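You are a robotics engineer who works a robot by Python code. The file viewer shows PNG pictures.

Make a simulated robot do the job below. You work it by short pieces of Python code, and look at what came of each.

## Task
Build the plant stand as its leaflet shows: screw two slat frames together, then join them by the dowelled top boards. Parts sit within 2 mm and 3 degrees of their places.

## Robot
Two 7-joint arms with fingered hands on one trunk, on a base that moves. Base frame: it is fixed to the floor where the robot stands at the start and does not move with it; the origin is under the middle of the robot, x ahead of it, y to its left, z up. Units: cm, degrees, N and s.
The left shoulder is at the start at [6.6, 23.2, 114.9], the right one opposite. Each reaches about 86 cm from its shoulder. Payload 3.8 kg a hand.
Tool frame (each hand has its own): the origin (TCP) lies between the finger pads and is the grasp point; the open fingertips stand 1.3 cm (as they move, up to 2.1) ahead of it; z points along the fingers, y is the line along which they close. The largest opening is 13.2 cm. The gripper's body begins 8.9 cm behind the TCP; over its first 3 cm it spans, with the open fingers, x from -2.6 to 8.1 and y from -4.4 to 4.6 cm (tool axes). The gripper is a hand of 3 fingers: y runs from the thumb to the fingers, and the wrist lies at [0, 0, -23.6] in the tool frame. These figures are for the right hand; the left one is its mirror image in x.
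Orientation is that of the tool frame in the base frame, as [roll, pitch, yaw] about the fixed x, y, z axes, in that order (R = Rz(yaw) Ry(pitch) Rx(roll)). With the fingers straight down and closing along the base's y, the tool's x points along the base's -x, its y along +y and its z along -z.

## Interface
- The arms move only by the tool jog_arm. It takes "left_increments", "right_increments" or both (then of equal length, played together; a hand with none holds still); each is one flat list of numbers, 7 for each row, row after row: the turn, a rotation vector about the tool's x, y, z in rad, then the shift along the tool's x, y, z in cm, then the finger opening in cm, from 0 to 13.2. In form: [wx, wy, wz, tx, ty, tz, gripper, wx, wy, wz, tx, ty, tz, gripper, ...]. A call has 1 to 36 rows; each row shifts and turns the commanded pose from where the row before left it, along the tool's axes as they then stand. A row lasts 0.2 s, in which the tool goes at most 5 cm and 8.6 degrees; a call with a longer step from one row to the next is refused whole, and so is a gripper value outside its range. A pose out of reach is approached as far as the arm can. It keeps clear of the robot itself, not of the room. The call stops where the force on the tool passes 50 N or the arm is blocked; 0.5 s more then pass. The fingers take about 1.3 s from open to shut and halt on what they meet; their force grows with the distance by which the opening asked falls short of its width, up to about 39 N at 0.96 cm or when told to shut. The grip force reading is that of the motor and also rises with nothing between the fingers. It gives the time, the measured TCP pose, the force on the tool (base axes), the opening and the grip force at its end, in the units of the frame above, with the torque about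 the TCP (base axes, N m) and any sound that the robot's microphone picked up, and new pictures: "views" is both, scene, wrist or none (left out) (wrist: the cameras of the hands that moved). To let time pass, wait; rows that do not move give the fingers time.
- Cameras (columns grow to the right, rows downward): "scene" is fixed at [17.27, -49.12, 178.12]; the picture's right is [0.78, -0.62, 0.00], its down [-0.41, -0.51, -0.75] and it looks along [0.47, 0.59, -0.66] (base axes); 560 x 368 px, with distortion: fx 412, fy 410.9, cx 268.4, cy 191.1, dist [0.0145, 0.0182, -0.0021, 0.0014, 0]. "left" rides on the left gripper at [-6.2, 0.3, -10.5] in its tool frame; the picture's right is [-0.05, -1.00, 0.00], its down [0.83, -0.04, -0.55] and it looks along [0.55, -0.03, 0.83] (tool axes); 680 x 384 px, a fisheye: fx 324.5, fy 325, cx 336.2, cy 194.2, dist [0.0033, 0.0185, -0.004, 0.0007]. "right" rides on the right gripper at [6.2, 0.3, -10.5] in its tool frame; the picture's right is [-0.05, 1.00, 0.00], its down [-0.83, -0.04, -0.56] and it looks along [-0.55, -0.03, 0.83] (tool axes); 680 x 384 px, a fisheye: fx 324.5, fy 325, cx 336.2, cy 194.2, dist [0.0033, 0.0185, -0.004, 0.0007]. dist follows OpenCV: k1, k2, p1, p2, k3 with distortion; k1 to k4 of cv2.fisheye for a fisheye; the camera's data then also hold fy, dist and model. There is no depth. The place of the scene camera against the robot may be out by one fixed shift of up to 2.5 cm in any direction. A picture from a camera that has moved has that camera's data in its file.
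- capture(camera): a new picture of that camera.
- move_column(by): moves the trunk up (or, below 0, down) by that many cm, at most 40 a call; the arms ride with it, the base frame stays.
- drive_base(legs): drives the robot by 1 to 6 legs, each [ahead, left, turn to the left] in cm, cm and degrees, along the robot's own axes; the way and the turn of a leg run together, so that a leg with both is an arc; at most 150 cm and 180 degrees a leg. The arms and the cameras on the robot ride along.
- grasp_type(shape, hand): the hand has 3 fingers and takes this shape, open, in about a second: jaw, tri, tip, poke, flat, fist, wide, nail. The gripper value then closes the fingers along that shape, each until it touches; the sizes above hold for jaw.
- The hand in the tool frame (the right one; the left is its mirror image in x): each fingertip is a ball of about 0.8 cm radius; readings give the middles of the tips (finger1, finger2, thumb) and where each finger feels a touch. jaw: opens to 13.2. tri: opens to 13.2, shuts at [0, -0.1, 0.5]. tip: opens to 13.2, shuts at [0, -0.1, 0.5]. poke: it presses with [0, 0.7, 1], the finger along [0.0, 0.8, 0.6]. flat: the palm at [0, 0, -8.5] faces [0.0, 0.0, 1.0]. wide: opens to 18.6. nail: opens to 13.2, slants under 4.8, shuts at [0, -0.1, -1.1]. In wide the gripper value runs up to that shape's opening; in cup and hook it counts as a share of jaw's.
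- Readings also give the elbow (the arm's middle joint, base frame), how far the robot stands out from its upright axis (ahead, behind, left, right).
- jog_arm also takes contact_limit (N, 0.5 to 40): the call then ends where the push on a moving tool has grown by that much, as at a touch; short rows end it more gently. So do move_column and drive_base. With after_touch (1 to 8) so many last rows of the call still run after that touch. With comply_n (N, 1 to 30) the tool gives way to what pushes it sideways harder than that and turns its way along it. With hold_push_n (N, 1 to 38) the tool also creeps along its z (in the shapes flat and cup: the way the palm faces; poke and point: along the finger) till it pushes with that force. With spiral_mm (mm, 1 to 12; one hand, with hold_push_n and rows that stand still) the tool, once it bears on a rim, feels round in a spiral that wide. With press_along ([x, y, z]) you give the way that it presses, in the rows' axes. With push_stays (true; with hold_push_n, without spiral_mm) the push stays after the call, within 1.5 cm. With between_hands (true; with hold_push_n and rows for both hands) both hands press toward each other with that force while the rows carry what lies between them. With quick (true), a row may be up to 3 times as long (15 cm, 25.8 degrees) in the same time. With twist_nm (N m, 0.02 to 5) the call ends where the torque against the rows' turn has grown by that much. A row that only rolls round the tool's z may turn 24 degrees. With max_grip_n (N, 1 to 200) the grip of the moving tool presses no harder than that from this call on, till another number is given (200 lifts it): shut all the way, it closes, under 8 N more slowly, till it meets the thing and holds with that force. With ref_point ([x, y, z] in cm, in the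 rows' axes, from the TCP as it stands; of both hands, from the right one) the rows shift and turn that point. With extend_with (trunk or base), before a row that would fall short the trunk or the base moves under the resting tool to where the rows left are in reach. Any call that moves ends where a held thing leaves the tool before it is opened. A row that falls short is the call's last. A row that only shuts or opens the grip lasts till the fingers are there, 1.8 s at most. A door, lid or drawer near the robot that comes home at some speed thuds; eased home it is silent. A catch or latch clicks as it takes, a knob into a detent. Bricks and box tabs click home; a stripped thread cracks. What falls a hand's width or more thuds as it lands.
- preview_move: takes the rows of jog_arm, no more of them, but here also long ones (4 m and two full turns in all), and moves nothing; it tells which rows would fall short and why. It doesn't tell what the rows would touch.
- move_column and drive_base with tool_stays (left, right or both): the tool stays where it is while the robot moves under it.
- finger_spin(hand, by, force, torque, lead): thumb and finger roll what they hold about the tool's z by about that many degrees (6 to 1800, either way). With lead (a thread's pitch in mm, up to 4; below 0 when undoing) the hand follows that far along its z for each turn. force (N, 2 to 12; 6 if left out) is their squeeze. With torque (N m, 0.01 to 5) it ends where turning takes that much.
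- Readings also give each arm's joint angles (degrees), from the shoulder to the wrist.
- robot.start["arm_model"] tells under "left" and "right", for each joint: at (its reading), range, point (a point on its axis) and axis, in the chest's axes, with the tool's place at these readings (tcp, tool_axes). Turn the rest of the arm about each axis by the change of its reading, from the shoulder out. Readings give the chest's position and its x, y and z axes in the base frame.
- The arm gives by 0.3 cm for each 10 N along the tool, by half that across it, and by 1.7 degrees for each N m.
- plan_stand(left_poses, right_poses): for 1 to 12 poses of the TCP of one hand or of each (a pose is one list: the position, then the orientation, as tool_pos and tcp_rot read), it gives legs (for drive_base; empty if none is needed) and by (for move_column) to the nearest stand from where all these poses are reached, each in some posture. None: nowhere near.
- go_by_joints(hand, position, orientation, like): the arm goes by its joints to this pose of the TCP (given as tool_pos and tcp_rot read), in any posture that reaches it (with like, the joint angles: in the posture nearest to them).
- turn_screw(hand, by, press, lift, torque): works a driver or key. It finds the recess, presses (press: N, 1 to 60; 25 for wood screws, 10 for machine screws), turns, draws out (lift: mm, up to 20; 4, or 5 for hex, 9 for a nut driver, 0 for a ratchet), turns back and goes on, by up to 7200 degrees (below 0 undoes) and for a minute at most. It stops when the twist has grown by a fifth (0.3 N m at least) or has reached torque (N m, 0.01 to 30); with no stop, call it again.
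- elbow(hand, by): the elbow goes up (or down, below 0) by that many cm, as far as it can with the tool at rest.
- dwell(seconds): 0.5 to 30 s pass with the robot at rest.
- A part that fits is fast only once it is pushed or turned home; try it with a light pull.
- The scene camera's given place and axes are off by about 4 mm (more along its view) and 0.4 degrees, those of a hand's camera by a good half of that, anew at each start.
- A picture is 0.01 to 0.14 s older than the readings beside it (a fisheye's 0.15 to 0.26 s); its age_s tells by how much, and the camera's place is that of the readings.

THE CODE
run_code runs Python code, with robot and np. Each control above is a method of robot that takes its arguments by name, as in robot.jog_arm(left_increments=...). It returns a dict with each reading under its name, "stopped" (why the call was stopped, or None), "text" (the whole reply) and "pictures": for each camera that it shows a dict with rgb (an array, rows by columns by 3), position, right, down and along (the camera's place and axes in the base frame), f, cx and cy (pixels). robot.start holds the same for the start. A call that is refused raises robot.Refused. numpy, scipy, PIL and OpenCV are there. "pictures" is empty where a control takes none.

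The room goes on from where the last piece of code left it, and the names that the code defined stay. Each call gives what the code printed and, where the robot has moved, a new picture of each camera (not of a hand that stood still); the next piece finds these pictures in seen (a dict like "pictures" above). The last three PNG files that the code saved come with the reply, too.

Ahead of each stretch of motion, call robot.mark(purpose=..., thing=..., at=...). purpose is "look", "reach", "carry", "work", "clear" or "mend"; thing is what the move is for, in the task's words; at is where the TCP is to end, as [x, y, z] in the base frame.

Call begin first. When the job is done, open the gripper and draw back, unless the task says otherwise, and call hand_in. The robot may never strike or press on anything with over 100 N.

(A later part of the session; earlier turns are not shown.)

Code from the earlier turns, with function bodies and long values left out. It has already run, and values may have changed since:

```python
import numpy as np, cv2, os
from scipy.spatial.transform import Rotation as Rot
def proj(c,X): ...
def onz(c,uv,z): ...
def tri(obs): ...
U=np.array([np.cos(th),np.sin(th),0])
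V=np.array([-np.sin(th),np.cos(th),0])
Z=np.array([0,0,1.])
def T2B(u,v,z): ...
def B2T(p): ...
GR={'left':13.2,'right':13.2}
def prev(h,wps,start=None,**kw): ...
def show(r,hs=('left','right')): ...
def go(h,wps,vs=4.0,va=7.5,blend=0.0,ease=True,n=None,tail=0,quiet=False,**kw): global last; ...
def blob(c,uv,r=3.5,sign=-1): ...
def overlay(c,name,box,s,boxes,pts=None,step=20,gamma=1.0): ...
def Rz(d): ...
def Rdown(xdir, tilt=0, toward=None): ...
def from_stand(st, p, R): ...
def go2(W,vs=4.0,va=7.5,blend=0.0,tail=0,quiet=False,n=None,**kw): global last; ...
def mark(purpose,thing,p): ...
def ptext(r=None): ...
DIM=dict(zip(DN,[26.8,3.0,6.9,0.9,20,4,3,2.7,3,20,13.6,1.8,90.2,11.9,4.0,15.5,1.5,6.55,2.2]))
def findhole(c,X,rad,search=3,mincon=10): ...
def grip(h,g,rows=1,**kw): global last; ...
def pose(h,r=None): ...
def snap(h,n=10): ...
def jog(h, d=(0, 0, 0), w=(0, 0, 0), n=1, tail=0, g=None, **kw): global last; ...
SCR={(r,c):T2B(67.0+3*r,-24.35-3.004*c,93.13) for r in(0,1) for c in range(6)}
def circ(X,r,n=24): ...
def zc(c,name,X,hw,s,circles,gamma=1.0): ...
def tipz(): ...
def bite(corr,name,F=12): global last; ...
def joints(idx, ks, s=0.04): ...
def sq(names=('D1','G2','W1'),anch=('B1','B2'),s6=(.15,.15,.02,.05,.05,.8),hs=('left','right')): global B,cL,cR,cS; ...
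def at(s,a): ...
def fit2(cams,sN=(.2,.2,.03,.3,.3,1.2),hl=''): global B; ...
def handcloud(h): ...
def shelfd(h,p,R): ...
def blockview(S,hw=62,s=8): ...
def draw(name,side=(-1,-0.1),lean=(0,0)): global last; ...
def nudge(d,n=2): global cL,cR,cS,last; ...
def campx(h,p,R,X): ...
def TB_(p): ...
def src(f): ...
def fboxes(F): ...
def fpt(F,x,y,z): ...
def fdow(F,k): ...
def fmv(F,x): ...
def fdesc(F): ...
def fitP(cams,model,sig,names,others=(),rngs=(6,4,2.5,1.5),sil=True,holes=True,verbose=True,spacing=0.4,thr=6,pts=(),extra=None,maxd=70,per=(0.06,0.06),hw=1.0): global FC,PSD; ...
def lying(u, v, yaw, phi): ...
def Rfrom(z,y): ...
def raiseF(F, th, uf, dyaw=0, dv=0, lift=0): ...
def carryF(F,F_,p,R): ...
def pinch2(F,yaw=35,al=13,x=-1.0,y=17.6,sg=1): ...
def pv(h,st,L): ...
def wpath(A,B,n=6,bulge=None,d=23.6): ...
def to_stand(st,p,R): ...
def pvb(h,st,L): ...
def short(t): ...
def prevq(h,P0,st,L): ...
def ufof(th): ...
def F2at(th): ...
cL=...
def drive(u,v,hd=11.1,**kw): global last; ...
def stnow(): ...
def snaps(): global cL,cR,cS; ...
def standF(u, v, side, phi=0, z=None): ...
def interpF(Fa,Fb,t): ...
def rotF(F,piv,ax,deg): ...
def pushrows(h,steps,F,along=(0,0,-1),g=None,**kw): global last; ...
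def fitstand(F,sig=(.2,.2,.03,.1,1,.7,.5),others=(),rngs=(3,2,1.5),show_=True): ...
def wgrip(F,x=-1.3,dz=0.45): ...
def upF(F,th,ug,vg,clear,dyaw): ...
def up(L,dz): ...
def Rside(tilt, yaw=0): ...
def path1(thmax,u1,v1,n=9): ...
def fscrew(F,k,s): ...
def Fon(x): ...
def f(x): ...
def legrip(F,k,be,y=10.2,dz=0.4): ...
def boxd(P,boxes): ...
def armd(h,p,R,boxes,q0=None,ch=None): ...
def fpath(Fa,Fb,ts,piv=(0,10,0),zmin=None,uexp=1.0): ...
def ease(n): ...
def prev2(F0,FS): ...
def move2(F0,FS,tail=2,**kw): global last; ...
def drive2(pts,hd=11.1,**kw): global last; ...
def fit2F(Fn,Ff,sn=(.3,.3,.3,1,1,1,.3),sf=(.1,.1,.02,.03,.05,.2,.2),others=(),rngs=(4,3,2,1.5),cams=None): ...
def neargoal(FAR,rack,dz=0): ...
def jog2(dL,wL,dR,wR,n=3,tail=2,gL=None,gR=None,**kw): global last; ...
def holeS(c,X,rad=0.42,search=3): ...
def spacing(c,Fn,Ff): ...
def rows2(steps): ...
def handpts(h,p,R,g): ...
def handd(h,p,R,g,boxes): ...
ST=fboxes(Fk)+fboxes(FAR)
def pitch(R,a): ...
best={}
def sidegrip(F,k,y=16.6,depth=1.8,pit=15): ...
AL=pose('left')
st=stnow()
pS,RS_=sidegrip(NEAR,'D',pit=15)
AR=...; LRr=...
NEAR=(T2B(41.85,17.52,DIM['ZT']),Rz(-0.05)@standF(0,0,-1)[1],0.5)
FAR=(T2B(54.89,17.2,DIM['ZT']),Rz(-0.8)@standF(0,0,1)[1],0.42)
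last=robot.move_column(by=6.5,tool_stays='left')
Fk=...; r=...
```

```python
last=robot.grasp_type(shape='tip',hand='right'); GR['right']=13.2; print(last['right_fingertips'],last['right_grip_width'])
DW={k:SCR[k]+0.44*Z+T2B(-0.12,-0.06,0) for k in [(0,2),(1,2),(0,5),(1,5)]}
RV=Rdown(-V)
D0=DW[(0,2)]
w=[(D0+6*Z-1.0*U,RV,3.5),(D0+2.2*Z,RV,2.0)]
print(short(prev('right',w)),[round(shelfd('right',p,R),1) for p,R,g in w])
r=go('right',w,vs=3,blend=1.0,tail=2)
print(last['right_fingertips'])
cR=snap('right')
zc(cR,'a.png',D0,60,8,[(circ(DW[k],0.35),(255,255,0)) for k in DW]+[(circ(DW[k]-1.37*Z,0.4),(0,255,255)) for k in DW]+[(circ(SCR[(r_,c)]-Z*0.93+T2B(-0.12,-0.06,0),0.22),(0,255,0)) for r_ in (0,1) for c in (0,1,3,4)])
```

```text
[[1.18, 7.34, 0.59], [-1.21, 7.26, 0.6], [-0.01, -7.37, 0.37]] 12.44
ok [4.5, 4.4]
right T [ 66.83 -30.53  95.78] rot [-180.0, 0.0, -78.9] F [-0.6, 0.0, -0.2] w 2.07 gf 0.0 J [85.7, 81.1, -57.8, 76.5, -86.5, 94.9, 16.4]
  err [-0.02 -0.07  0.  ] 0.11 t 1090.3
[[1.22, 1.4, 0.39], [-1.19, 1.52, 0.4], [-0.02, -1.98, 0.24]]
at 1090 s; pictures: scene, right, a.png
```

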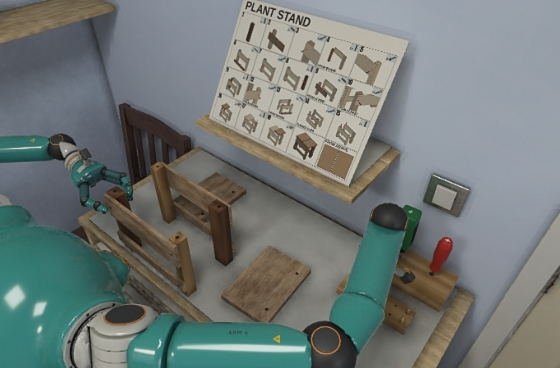

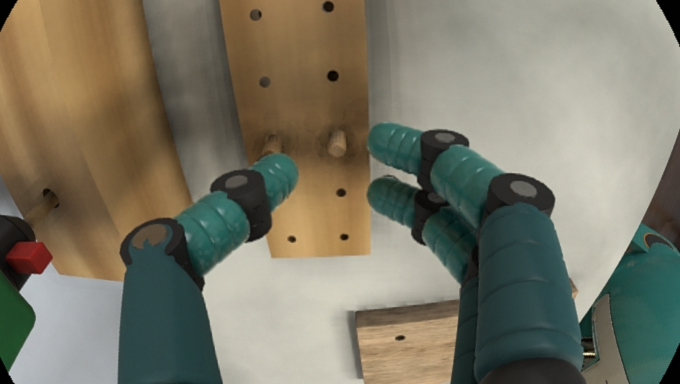

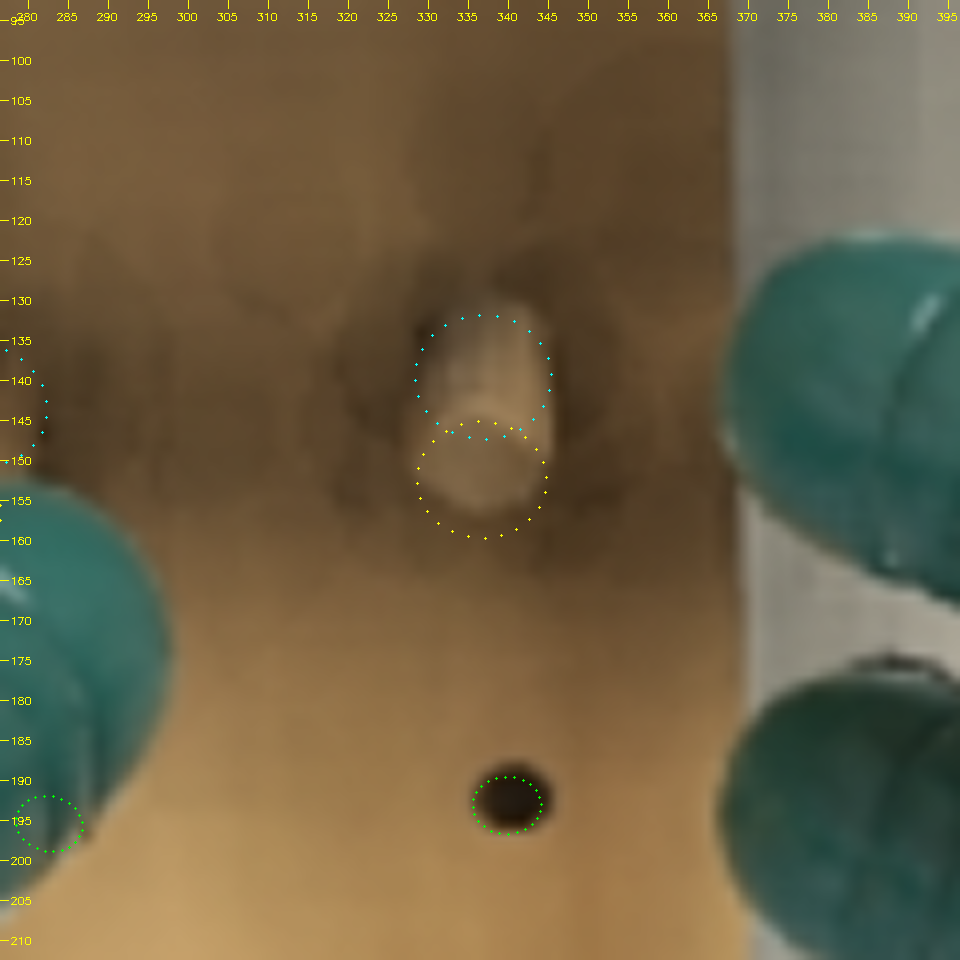

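```python
D0=T2B(66.87,-30.51,93.57)
PIN=np.array([0.6,-0.22,0.38])
pt=D0-0.42*Z-RV@PIN; print(B2T(pt))
r=go('right',[(pt+1.5*Z,RV,1.6),(pt,RV,1.6)],vs=0.8,tail=2,contact_limit=2.5)
p,R=pose('right'); print(last['right_fingertips'],'dowel top in tool',(D0-p)@R)
cR=snap('right')
zc(cR,'a.png',D0,60,8,[(circ(D0,0.33),(255,255,0)),(circ(D0-1.37*Z,0.4),(0,255,255))])
```

```text
[ 66.65 -29.91  93.53]
right T [ 66.68 -29.85  93.43] rot [-180.0, 0.0, -78.9] F [0.4, -0.1, -0.2] w 1.65 gf 0.1 J [83.3, 80.8, -58.1, 78.4, -87.0, 92.1, 17.8]
  err [0.03 0.07 0.01] 0.08 t 1091.9
[[1.15, 1.52, 0.52], [-1.17, 1.61, 0.55], [0.01, -1.66, 0.43]] dowel top in tool [ 0.67 -0.19 -0.03]
at 1092 s; pictures: scene, right, a.png
```

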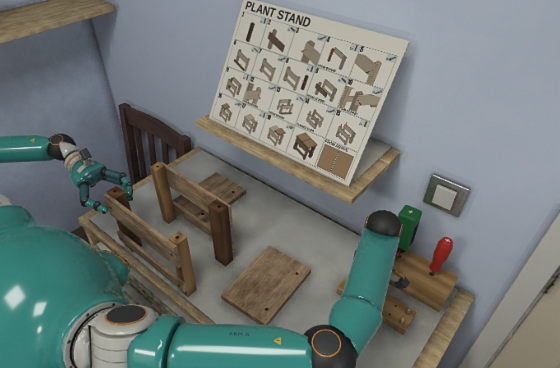

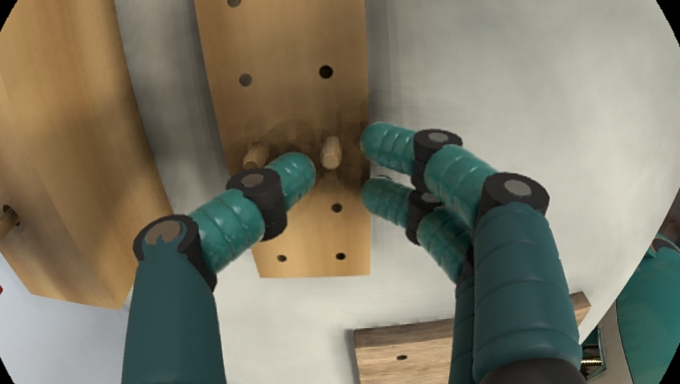

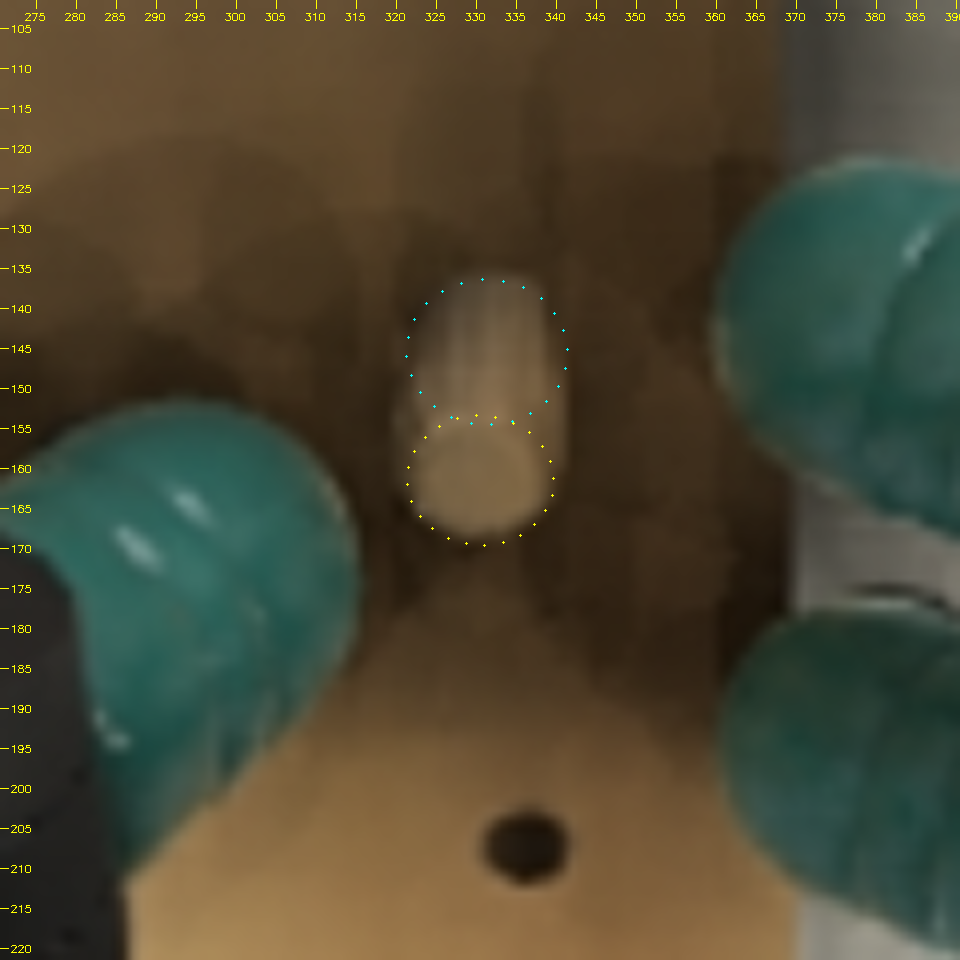

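```python
p,R=pose('right')
d=R.T@T2B(0.1,-0.09,0.03)
last=robot.jog_arm(right_increments=[0,0,0,*[float(a) for a in d],1.6]+[0,0,0,0,0,0,0.0]*2,max_grip_n=9); GR['right']=0.0
show(last,('right',)); ptext(); print(last['right_fingertips'])
p,R=pose('right'); print('dowel top in tool',(D0-p)@R)
cR=snap('right')
zc(cR,'a.png',D0,60,8,[(circ(D0,0.33),(255,255,0)),(circ(D0-1.37*Z,0.4),(0,255,255))])
```

```text
right T [ 66.84 -29.89  93.61] rot [-180.0, 0.0, -78.9] F [0.0, 0.4, 0.6] w 0.01 gf 8.9 J [83.4, 80.6, -58.2, 78.0, -87.0, 92.2, 17.6]
right_touch: [[0.82, 0.47, 0.49], -, [0.25, -0.13, 0.38]]
stops so far: 1, the hardest at 83 N
[[1.16, 0.97, 0.45], [-1.17, 0.41, 0.28], [0.02, -0.64, 0.38]]
dowel top in tool [ 0.62 -0.1  -0.01]
at 1093 s; pictures: scene, right, a.png
```

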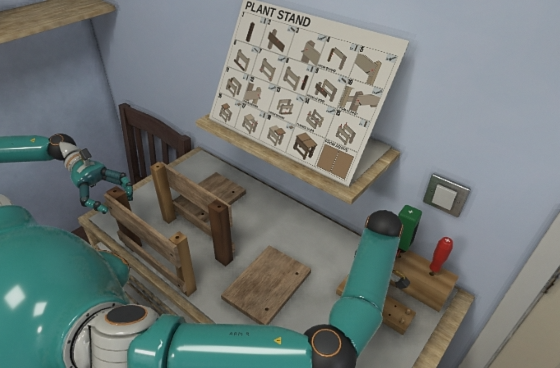

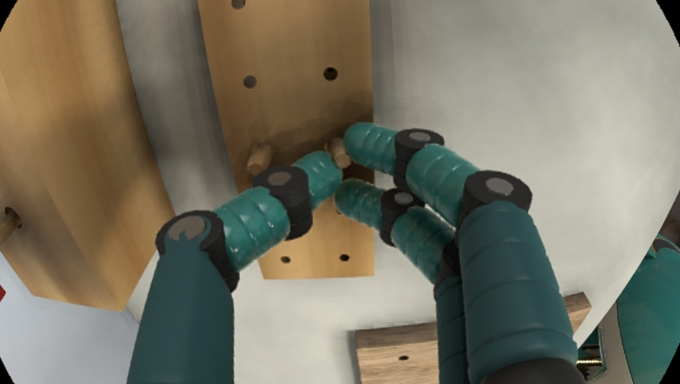

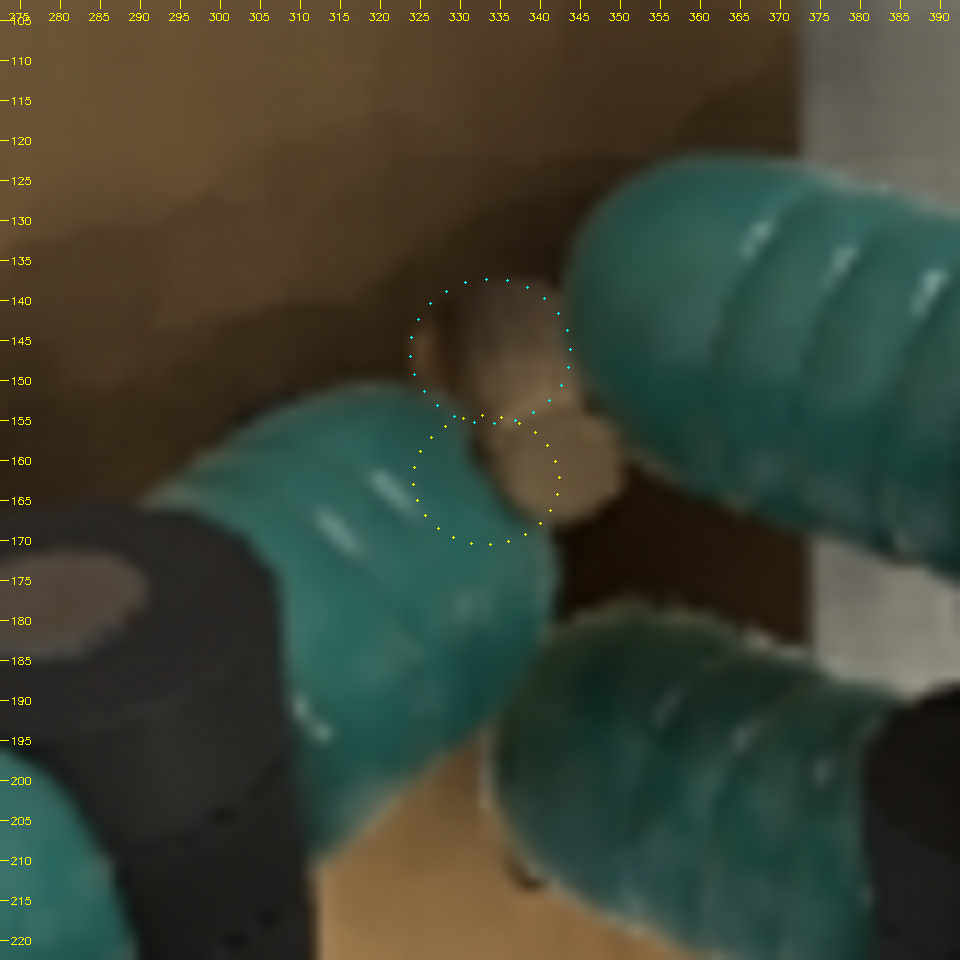

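```python
jog('right',(0.4,0.03,0),n=2,tail=2); ptext(); print(last['right_fingertips'])
p,R=pose('right'); cR=snap('right')
Dp=p+R@np.array([0.6,0.2,-0.01])
zc(cR,'a.png',D0,45,10,[(circ(Dp,0.3),(255,255,0)),(circ(Dp-1.37*Z,0.39),(0,255,255)),(circ(D0-1.37*Z,0.45),(255,0,0))],gamma=0.6)
```

```text
right T [ 67.26 -29.86  93.55] rot [179.9, 0.0, -78.9] F [-1.7, 0.0, 0.0] w 0.01 gf 9.3 J [83.8, 79.8, -58.3, 76.8, -87.3, 92.5, 17.2]
right_touch: [[0.87, 0.58, 0.52], -, [0.27, -0.07, 0.44]]
stops so far: 1, the hardest at 83 N
[[1.16, 0.97, 0.45], [-1.2, 0.28, 0.31], [0.07, -0.68, 0.3]]
at 1094 s; pictures: scene, right, a.png
```

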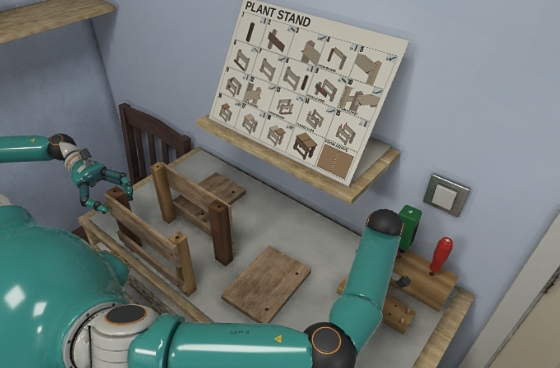

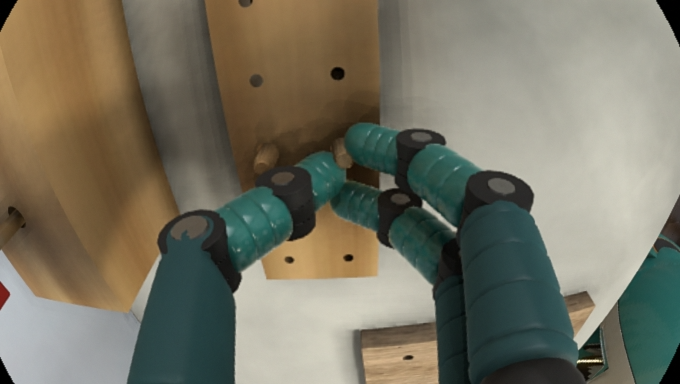

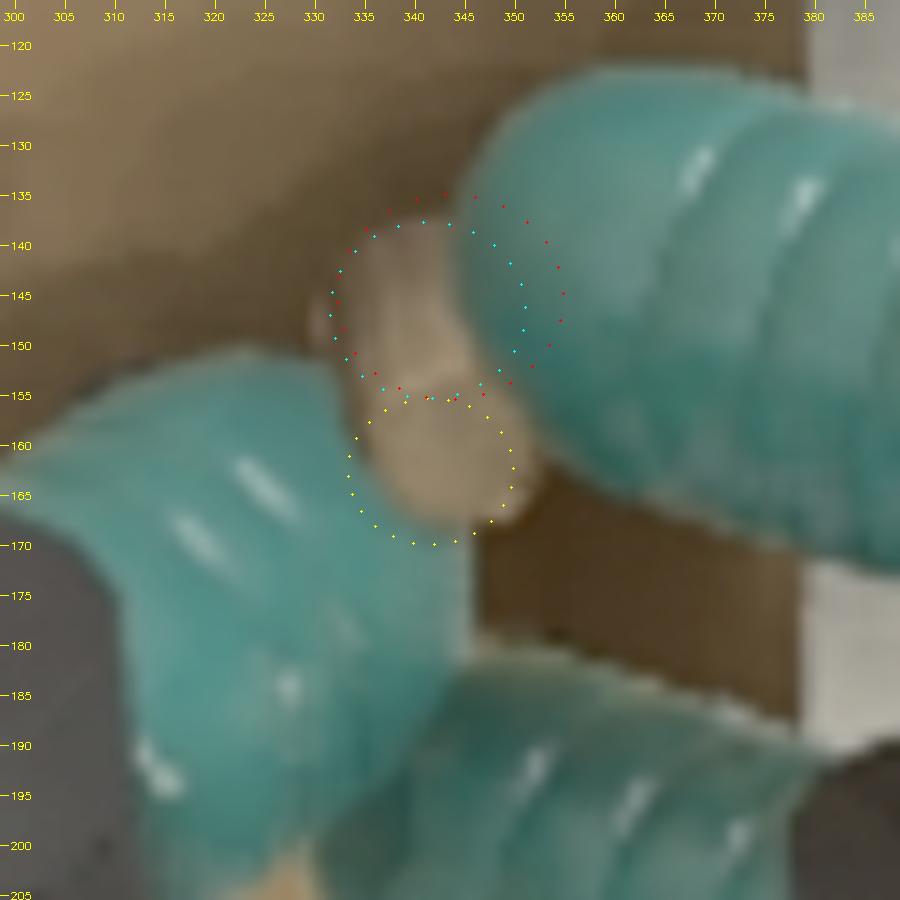

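```python
p,R=pose('right')
DT=np.array([0.62,0.23,0.0])   # dowel top in the tool frame
Hh=fdow(NEAR,'D'); print(B2T(Hh))
ph=Hh+(1.1+3.0)*Z-RV@DT
mark('carry','dowel',ph-2.6*Z)
w1=[(p+2.6*Z,R,0)]
w2=[(T2B(64,-29,102),RV,0),(T2B(52,-14,116),RV,0),(T2B(44,10,117.5),RV,0),(ph+2.5*Z,RV,0),(ph,RV,0)]
t=short(prev('right',w1+w2)); print(t,[round(shelfd('right',*q[:2]),1) for q in w2])
if t=='ok':
    r=go('right',w1,vs=0.8,ease=False,quiet=True)
    r=go('right',w2,vs=3.5,blend=1.0,tail=2); ptext(); print(last['right_fingertips'])
    snaps(); p,R=pose('right'); Dp=p+R@DT
    cs=[(circ(Dp,0.3),(255,255,0)),(circ(Dp-3.0*Z,0.3),(0,255,255)),(circ(Hh,0.45),(255,0,0))]
    zc(cR,'a.png',Dp-2*Z,50,9,cs,gamma=0.7); zc(cL,'b.png',Hh+1.2*Z,70,7,cs,gamma=0.8)
```

```text
[ 41.86  29.14 110.17]
ok [3.5, 10.4, 18.5, 21.3, 20.9]
right T [ 42.16  29.71 114.38] rot [-179.7, 0.0, -78.9] F [0.4, -0.2, -0.5] w 0.05 gf 9.1 J [145.2, 20.3, -72.1, 84.0, -55.6, 93.6, 98.6]
  err [-0.08  0.02  0.  ] 0.3 t 1101.0
right_touch: [[0.87, 0.43, 0.39], -, [0.36, -0.17, 0.42]]
stops so far: 1, the hardest at 83 N
[[1.23, 0.91, 0.57], [-1.2, 0.28, 0.31], [0.0, -0.73, 0.42]]
at 1101 s; pictures: scene, right, a.png, b.png
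```

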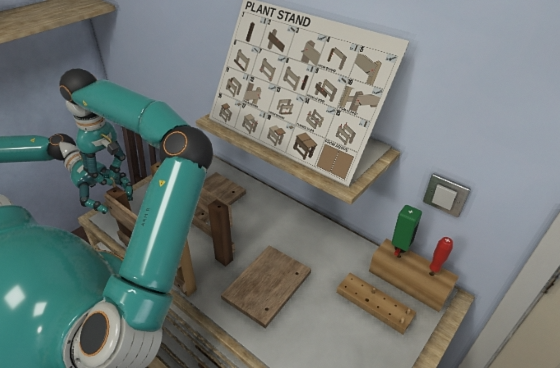

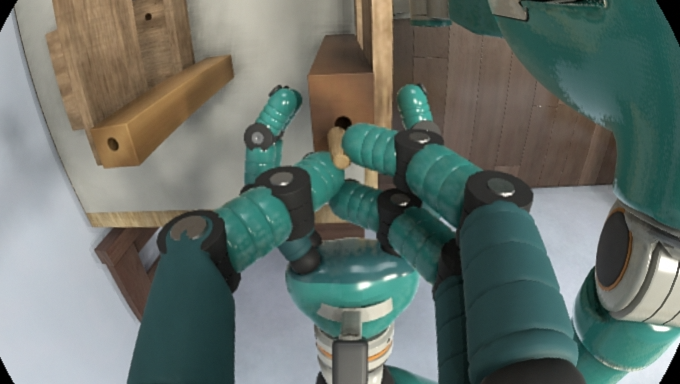

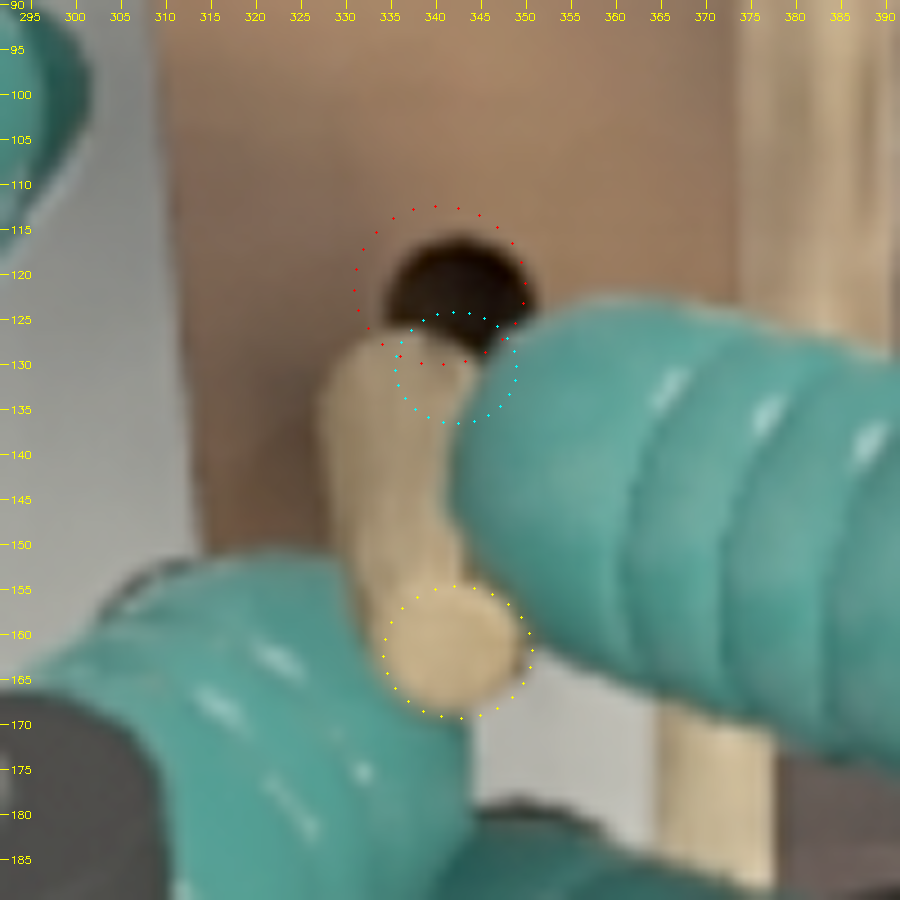

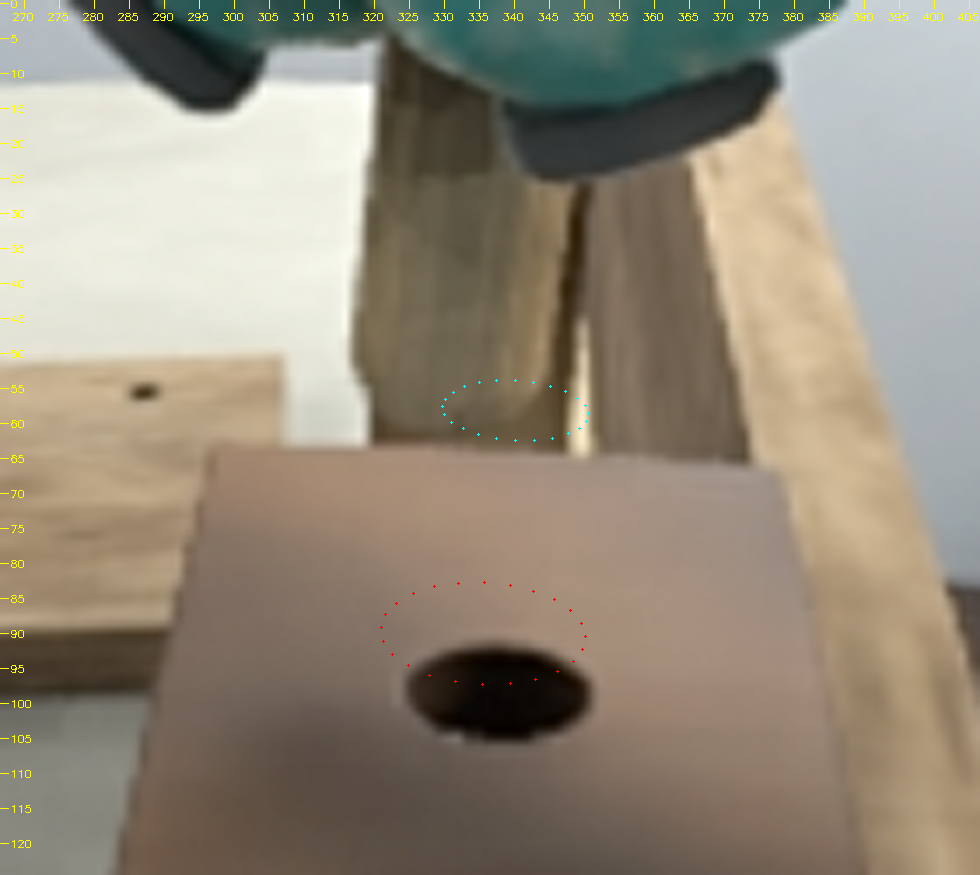

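```python
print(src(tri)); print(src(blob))
Fk,Ff=fit2F(NEAR,FAR,sn=(.2,.2,.05,.05,.1,.5,.1)); cRc,cLc=FC[0],FC[1]
Hh=fdow(Fk,'D')
Xh=tri([(cRc,(342.7,123.6)),(cLc,(337.7,98.5))]); print(Xh)
Xh=Xh[0] if isinstance(Xh,tuple) else Xh
print('hole',B2T(Xh),'model',B2T(Hh), 'R on plane',B2T(np.ravel(onz(cRc,(342.7,123.6),Hh[2]))),'L on plane',B2T(np.ravel(onz(cLc,(337.7,98.5),Hh[2]))))
Xf=fdow(Ff,'G'); uv=findhole(cRc,Xf,0.42,5); print(uv,proj(cRc,Xf),B2T(np.ravel(onz(cRc,uv,Xf[2]))),B2T(Xf))
zc(cRc,'a.png',Xf,35,12,[(circ(Xf,0.41),(255,0,0))],gamma=0.8)
overlay(cLc,'b.png',(200,0,480,220),4,fboxes(Fk)+fboxes(Ff))
overlay(cRc,'c.png',(60,0,440,230),3,fboxes(Fk)+fboxes(Ff))
```

```text
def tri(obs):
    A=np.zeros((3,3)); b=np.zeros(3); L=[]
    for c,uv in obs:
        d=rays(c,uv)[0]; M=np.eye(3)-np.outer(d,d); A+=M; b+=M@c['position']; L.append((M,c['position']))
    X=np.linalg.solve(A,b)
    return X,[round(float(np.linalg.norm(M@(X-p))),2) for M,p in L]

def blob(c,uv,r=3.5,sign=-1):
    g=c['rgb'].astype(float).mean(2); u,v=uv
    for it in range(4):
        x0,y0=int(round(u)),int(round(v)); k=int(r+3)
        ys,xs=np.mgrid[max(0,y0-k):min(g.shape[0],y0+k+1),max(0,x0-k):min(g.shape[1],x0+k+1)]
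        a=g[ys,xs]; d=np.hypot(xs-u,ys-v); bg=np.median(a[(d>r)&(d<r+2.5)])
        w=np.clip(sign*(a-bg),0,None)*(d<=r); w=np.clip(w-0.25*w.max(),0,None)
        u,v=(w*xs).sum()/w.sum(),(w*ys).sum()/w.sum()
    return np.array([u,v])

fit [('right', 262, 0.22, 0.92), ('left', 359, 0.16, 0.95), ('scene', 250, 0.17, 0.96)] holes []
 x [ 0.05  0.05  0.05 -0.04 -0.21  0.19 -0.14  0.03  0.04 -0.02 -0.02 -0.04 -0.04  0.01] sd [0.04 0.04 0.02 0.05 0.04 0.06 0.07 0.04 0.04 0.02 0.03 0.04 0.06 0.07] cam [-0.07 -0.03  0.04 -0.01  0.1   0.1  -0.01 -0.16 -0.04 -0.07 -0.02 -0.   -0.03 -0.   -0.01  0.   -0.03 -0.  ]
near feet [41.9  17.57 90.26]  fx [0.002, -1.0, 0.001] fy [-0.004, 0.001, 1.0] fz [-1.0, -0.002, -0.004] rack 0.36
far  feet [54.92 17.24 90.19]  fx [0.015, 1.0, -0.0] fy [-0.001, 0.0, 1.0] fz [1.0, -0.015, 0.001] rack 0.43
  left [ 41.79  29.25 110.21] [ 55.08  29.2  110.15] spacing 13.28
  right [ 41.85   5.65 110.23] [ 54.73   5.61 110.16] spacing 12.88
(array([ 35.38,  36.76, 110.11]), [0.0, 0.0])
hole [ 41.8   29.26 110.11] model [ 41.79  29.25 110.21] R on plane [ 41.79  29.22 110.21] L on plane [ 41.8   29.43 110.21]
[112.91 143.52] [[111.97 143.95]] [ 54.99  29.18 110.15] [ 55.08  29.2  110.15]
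at 1101 s; pictures: a.png, b.png, c.png
```

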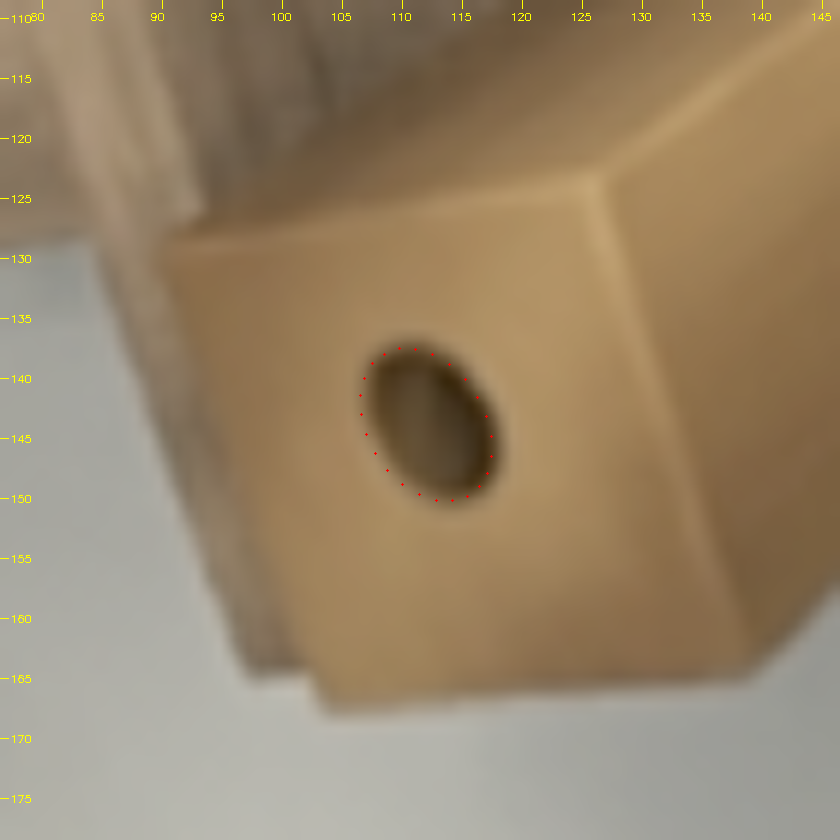

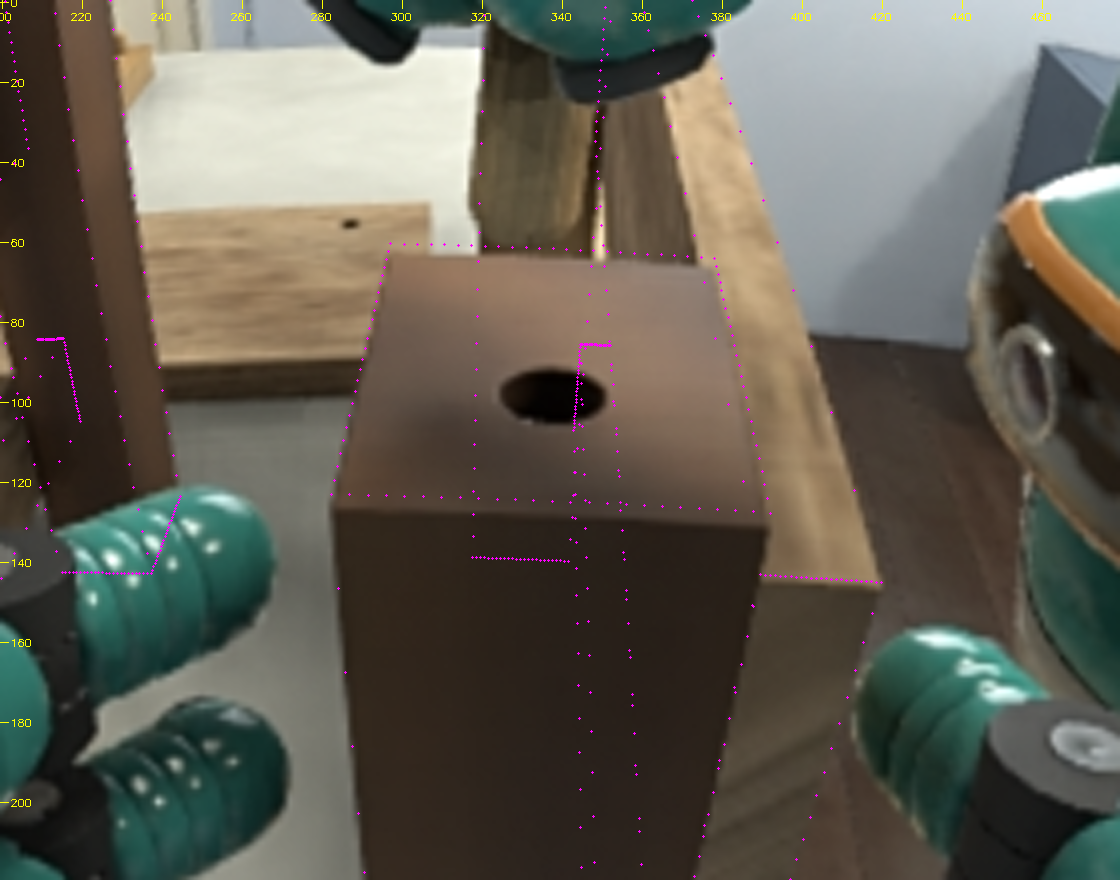

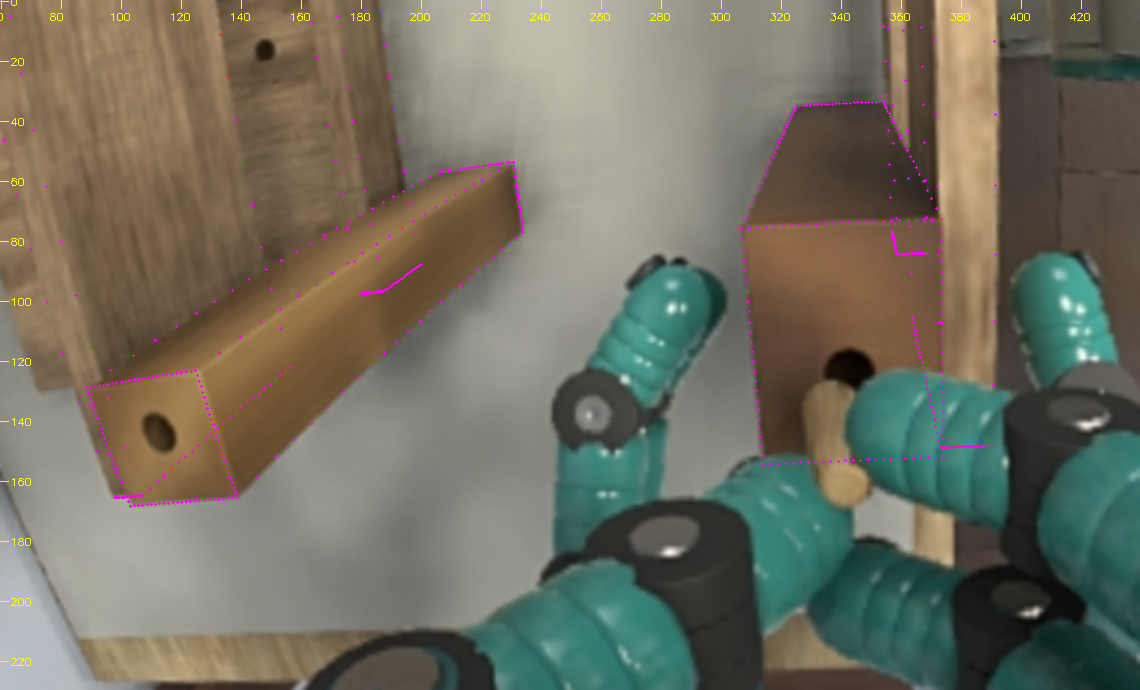

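```python
Xb,e=tri([(cRc,(335.7,132.3)),(cLc,(331.3,56.3))]); print('tip',B2T(Xb),e)
p,R=pose('right')
for zt in (-0.1,0.0,0.1):
    Xt=np.ravel(onz(cRc,(341.3,161.2),p[2]-zt)); a=Xt-Xb; print('top',B2T(Xt),'len',np.linalg.norm(a).round(2),'axis',B2T(a/np.linalg.norm(a)))
Xt=np.ravel(onz(cRc,(341.3,161.2),p[2])); a=(Xt-Xb)/np.linalg.norm(Xt-Xb)
def dowelpts(Xb,a,L=3.0):
    e1=np.cross(a,U); e1/=np.linalg.norm(e1); e2=np.cross(a,e1); t=np.linspace(0,2*np.pi,25)[:,None]; C=np.cos(t)*e1+np.sin(t)*e2
    return [(Xb+0.3*C,(0,255,255)),(Xb+0.2*a+0.4*C,(0,255,0)),(Xb+1.4*a+0.4*C,(0,255,0)),(Xb+L*a+0.29*C,(255,255,0))]
cs=dowelpts(Xb,a,np.linalg.norm(Xt-Xb))+[(circ(Xh,0.41),(255,0,0))]
zc(cRc,'a.png',Xb+1*Z,36,12,cs,gamma=0.8); zc(cLc,'b.png',Xb-0.1*Z,55,9,cs,gamma=0.7)
```

```text
tip [ 42.08  29.13 111.47] [0.03, 0.03]
top [ 41.86  29.04 114.37] len 2.91 axis [-0.07 -0.03  1.  ]
top [ 41.87  29.09 114.27] len 2.81 axis [-0.08 -0.01  1.  ]
top [ 41.87  29.14 114.17] len 2.71 axis [-0.08  0.    1.  ]
at 1101 s; pictures: a.png, b.png
```

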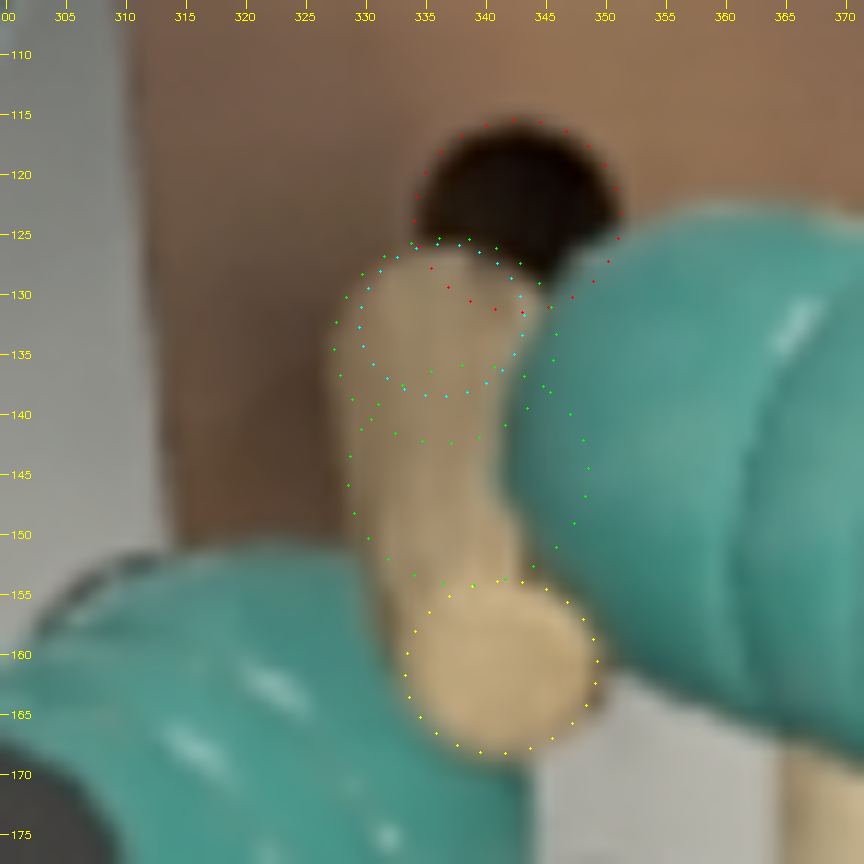

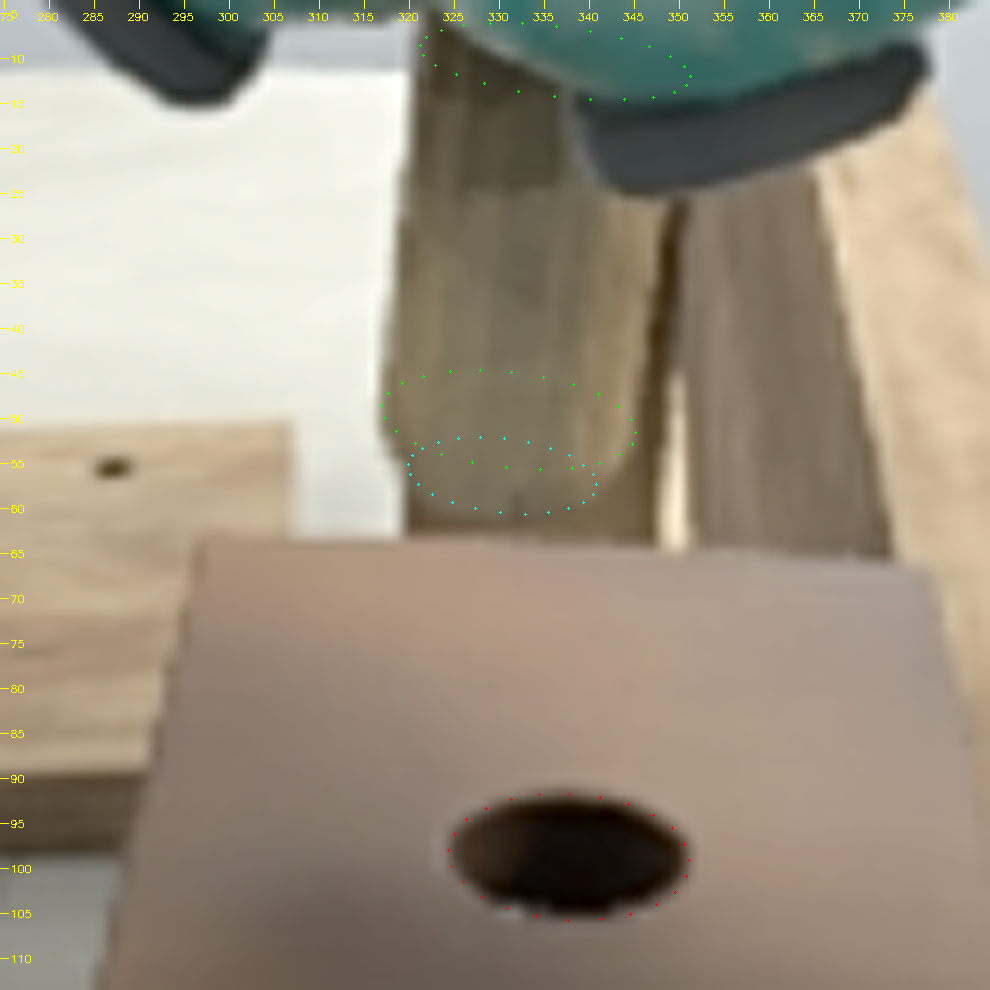

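```python
p,R=pose('right'); TIPD=(Xb-p)@R; AXD=R.T@a; print(TIPD,AXD)
def aimdowel(X,R0):
    ax=R0@AXD; w=np.cross(ax,Z); Rn=Rot.from_rotvec(w/np.linalg.norm(w)*np.arcsin(np.linalg.norm(w))).as_matrix()@R0
    return X-Rn@TIPD,Rn
pL,RL=pose('left')
mark('carry','dowel',aimdowel(Xh,R)[0])
grip('left',0,rows=1,max_grip_n=30)
tR=aimdowel(Xh+0.23*U+0.6*Z,R)
r=go2({'left':[(pL+0.25*U,Rz(-1.0)@RL,0)],'right':[(*tR,0)]},n=4,tail=2)
snaps(); p,R=pose('right')
Fk,Ff=fit2F(Fk,FAR,sn=(.3,.2,.05,.1,.5,1,.1)); cRc,cLc=FC[0],FC[1]
Hh=fdow(Fk,'D'); Hh[2]=110.11; Xb=p+R@TIPD
cs=dowelpts(Xb,R@AXD,2.85)+[(circ(Hh,0.41),(255,0,0))]
zc(cRc,'a.png',Xb+1*Z,36,12,cs,gamma=0.8); zc(cLc,'b.png',Xb-0.1*Z,45,10,cs,gamma=0.7); print(B2T(Xb),B2T(Hh))
```

```text
[ 0.66 -0.05  2.81] [ 0.01  0.07 -1.  ]
left grip 3.5 30.0 F [0.4, -0.2, -3.0] tips [[-1.15, 2.38, 0.48], [1.23, 2.4, 0.43], [-0.02, -2.44, 0.31]] 
left_touch: [[-1.16, 1.9, 0.39], [1.22, 1.95, 0.52], [0.04, -1.97, 0.35]]
right_touch: [[0.93, 0.53, 0.39], -, [0.44, -0.2, 0.45]]
stops so far: 1, the hardest at 83 N
left T [ 41.78  29.48 106.67] rot [178.8, 75.0, 98.6] F [0.4, 0.2, -0.4] w 3.52 gf 30.4 J [0.6, 85.0, 19.7, 135.3, -25.7, 50.9, -161.4]
  err [ 0.06 -0.04  0.05] 0.19 t 1108.7
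right T [ 42.18  29.89 113.57] rot [175.7, -0.6, -78.9] F [0.5, 0.2, 0.1] w 0.01 gf 8.8 J [142.4, 19.0, -72.3, 81.0, -53.6, 94.6, 96.5]
  err [-0.02 -0.06  0.02] 0.36 t 1108.7
fit [('right', 272, 0.16, 0.94), ('left', 351, 0.17, 0.95), ('scene', 244, 0.17, 0.98)] holes []
 x [ 0.09  0.01  0.01 -0.06  0.02 -1.27 -0.04  0.01 -0.01 -0.01 -0.02 -0.03  0.02 -0.01] sd [0.04 0.04 0.02 0.08 0.05 0.07 0.08 0.04 0.04 0.02 0.03 0.04 0.06 0.07] cam [-0.1   0.02  0.03 -0.03 -0.01 -0.    0.02 -0.12 -0.02 -0.07  0.03 -0.04 -0.02  0.   -0.01 -0.   -0.02 -0.  ]
near feet [41.98 17.58 90.27]  fx [-0.02, -1.0, 0.002] fy [-0.003, 0.002, 1.0] fz [-1.0, 0.02, -0.003] rack 0.32
far  feet [54.9  17.19 90.2 ]  fx [0.014, 1.0, -0.0] fy [-0.001, 0.0, 1.0] fz [1.0, -0.014, 0.001] rack 0.41
  left [ 42.15  29.3  110.22] [ 55.06  29.13 110.16] spacing 12.91
  right [ 41.68   5.71 110.25] [ 54.73   5.54 110.17] spacing 13.05
[ 42.    29.21 110.74] [ 42.15  29.3  110.11]
at 1114 s; pictures: scene, right, left, a.png, b.png
```

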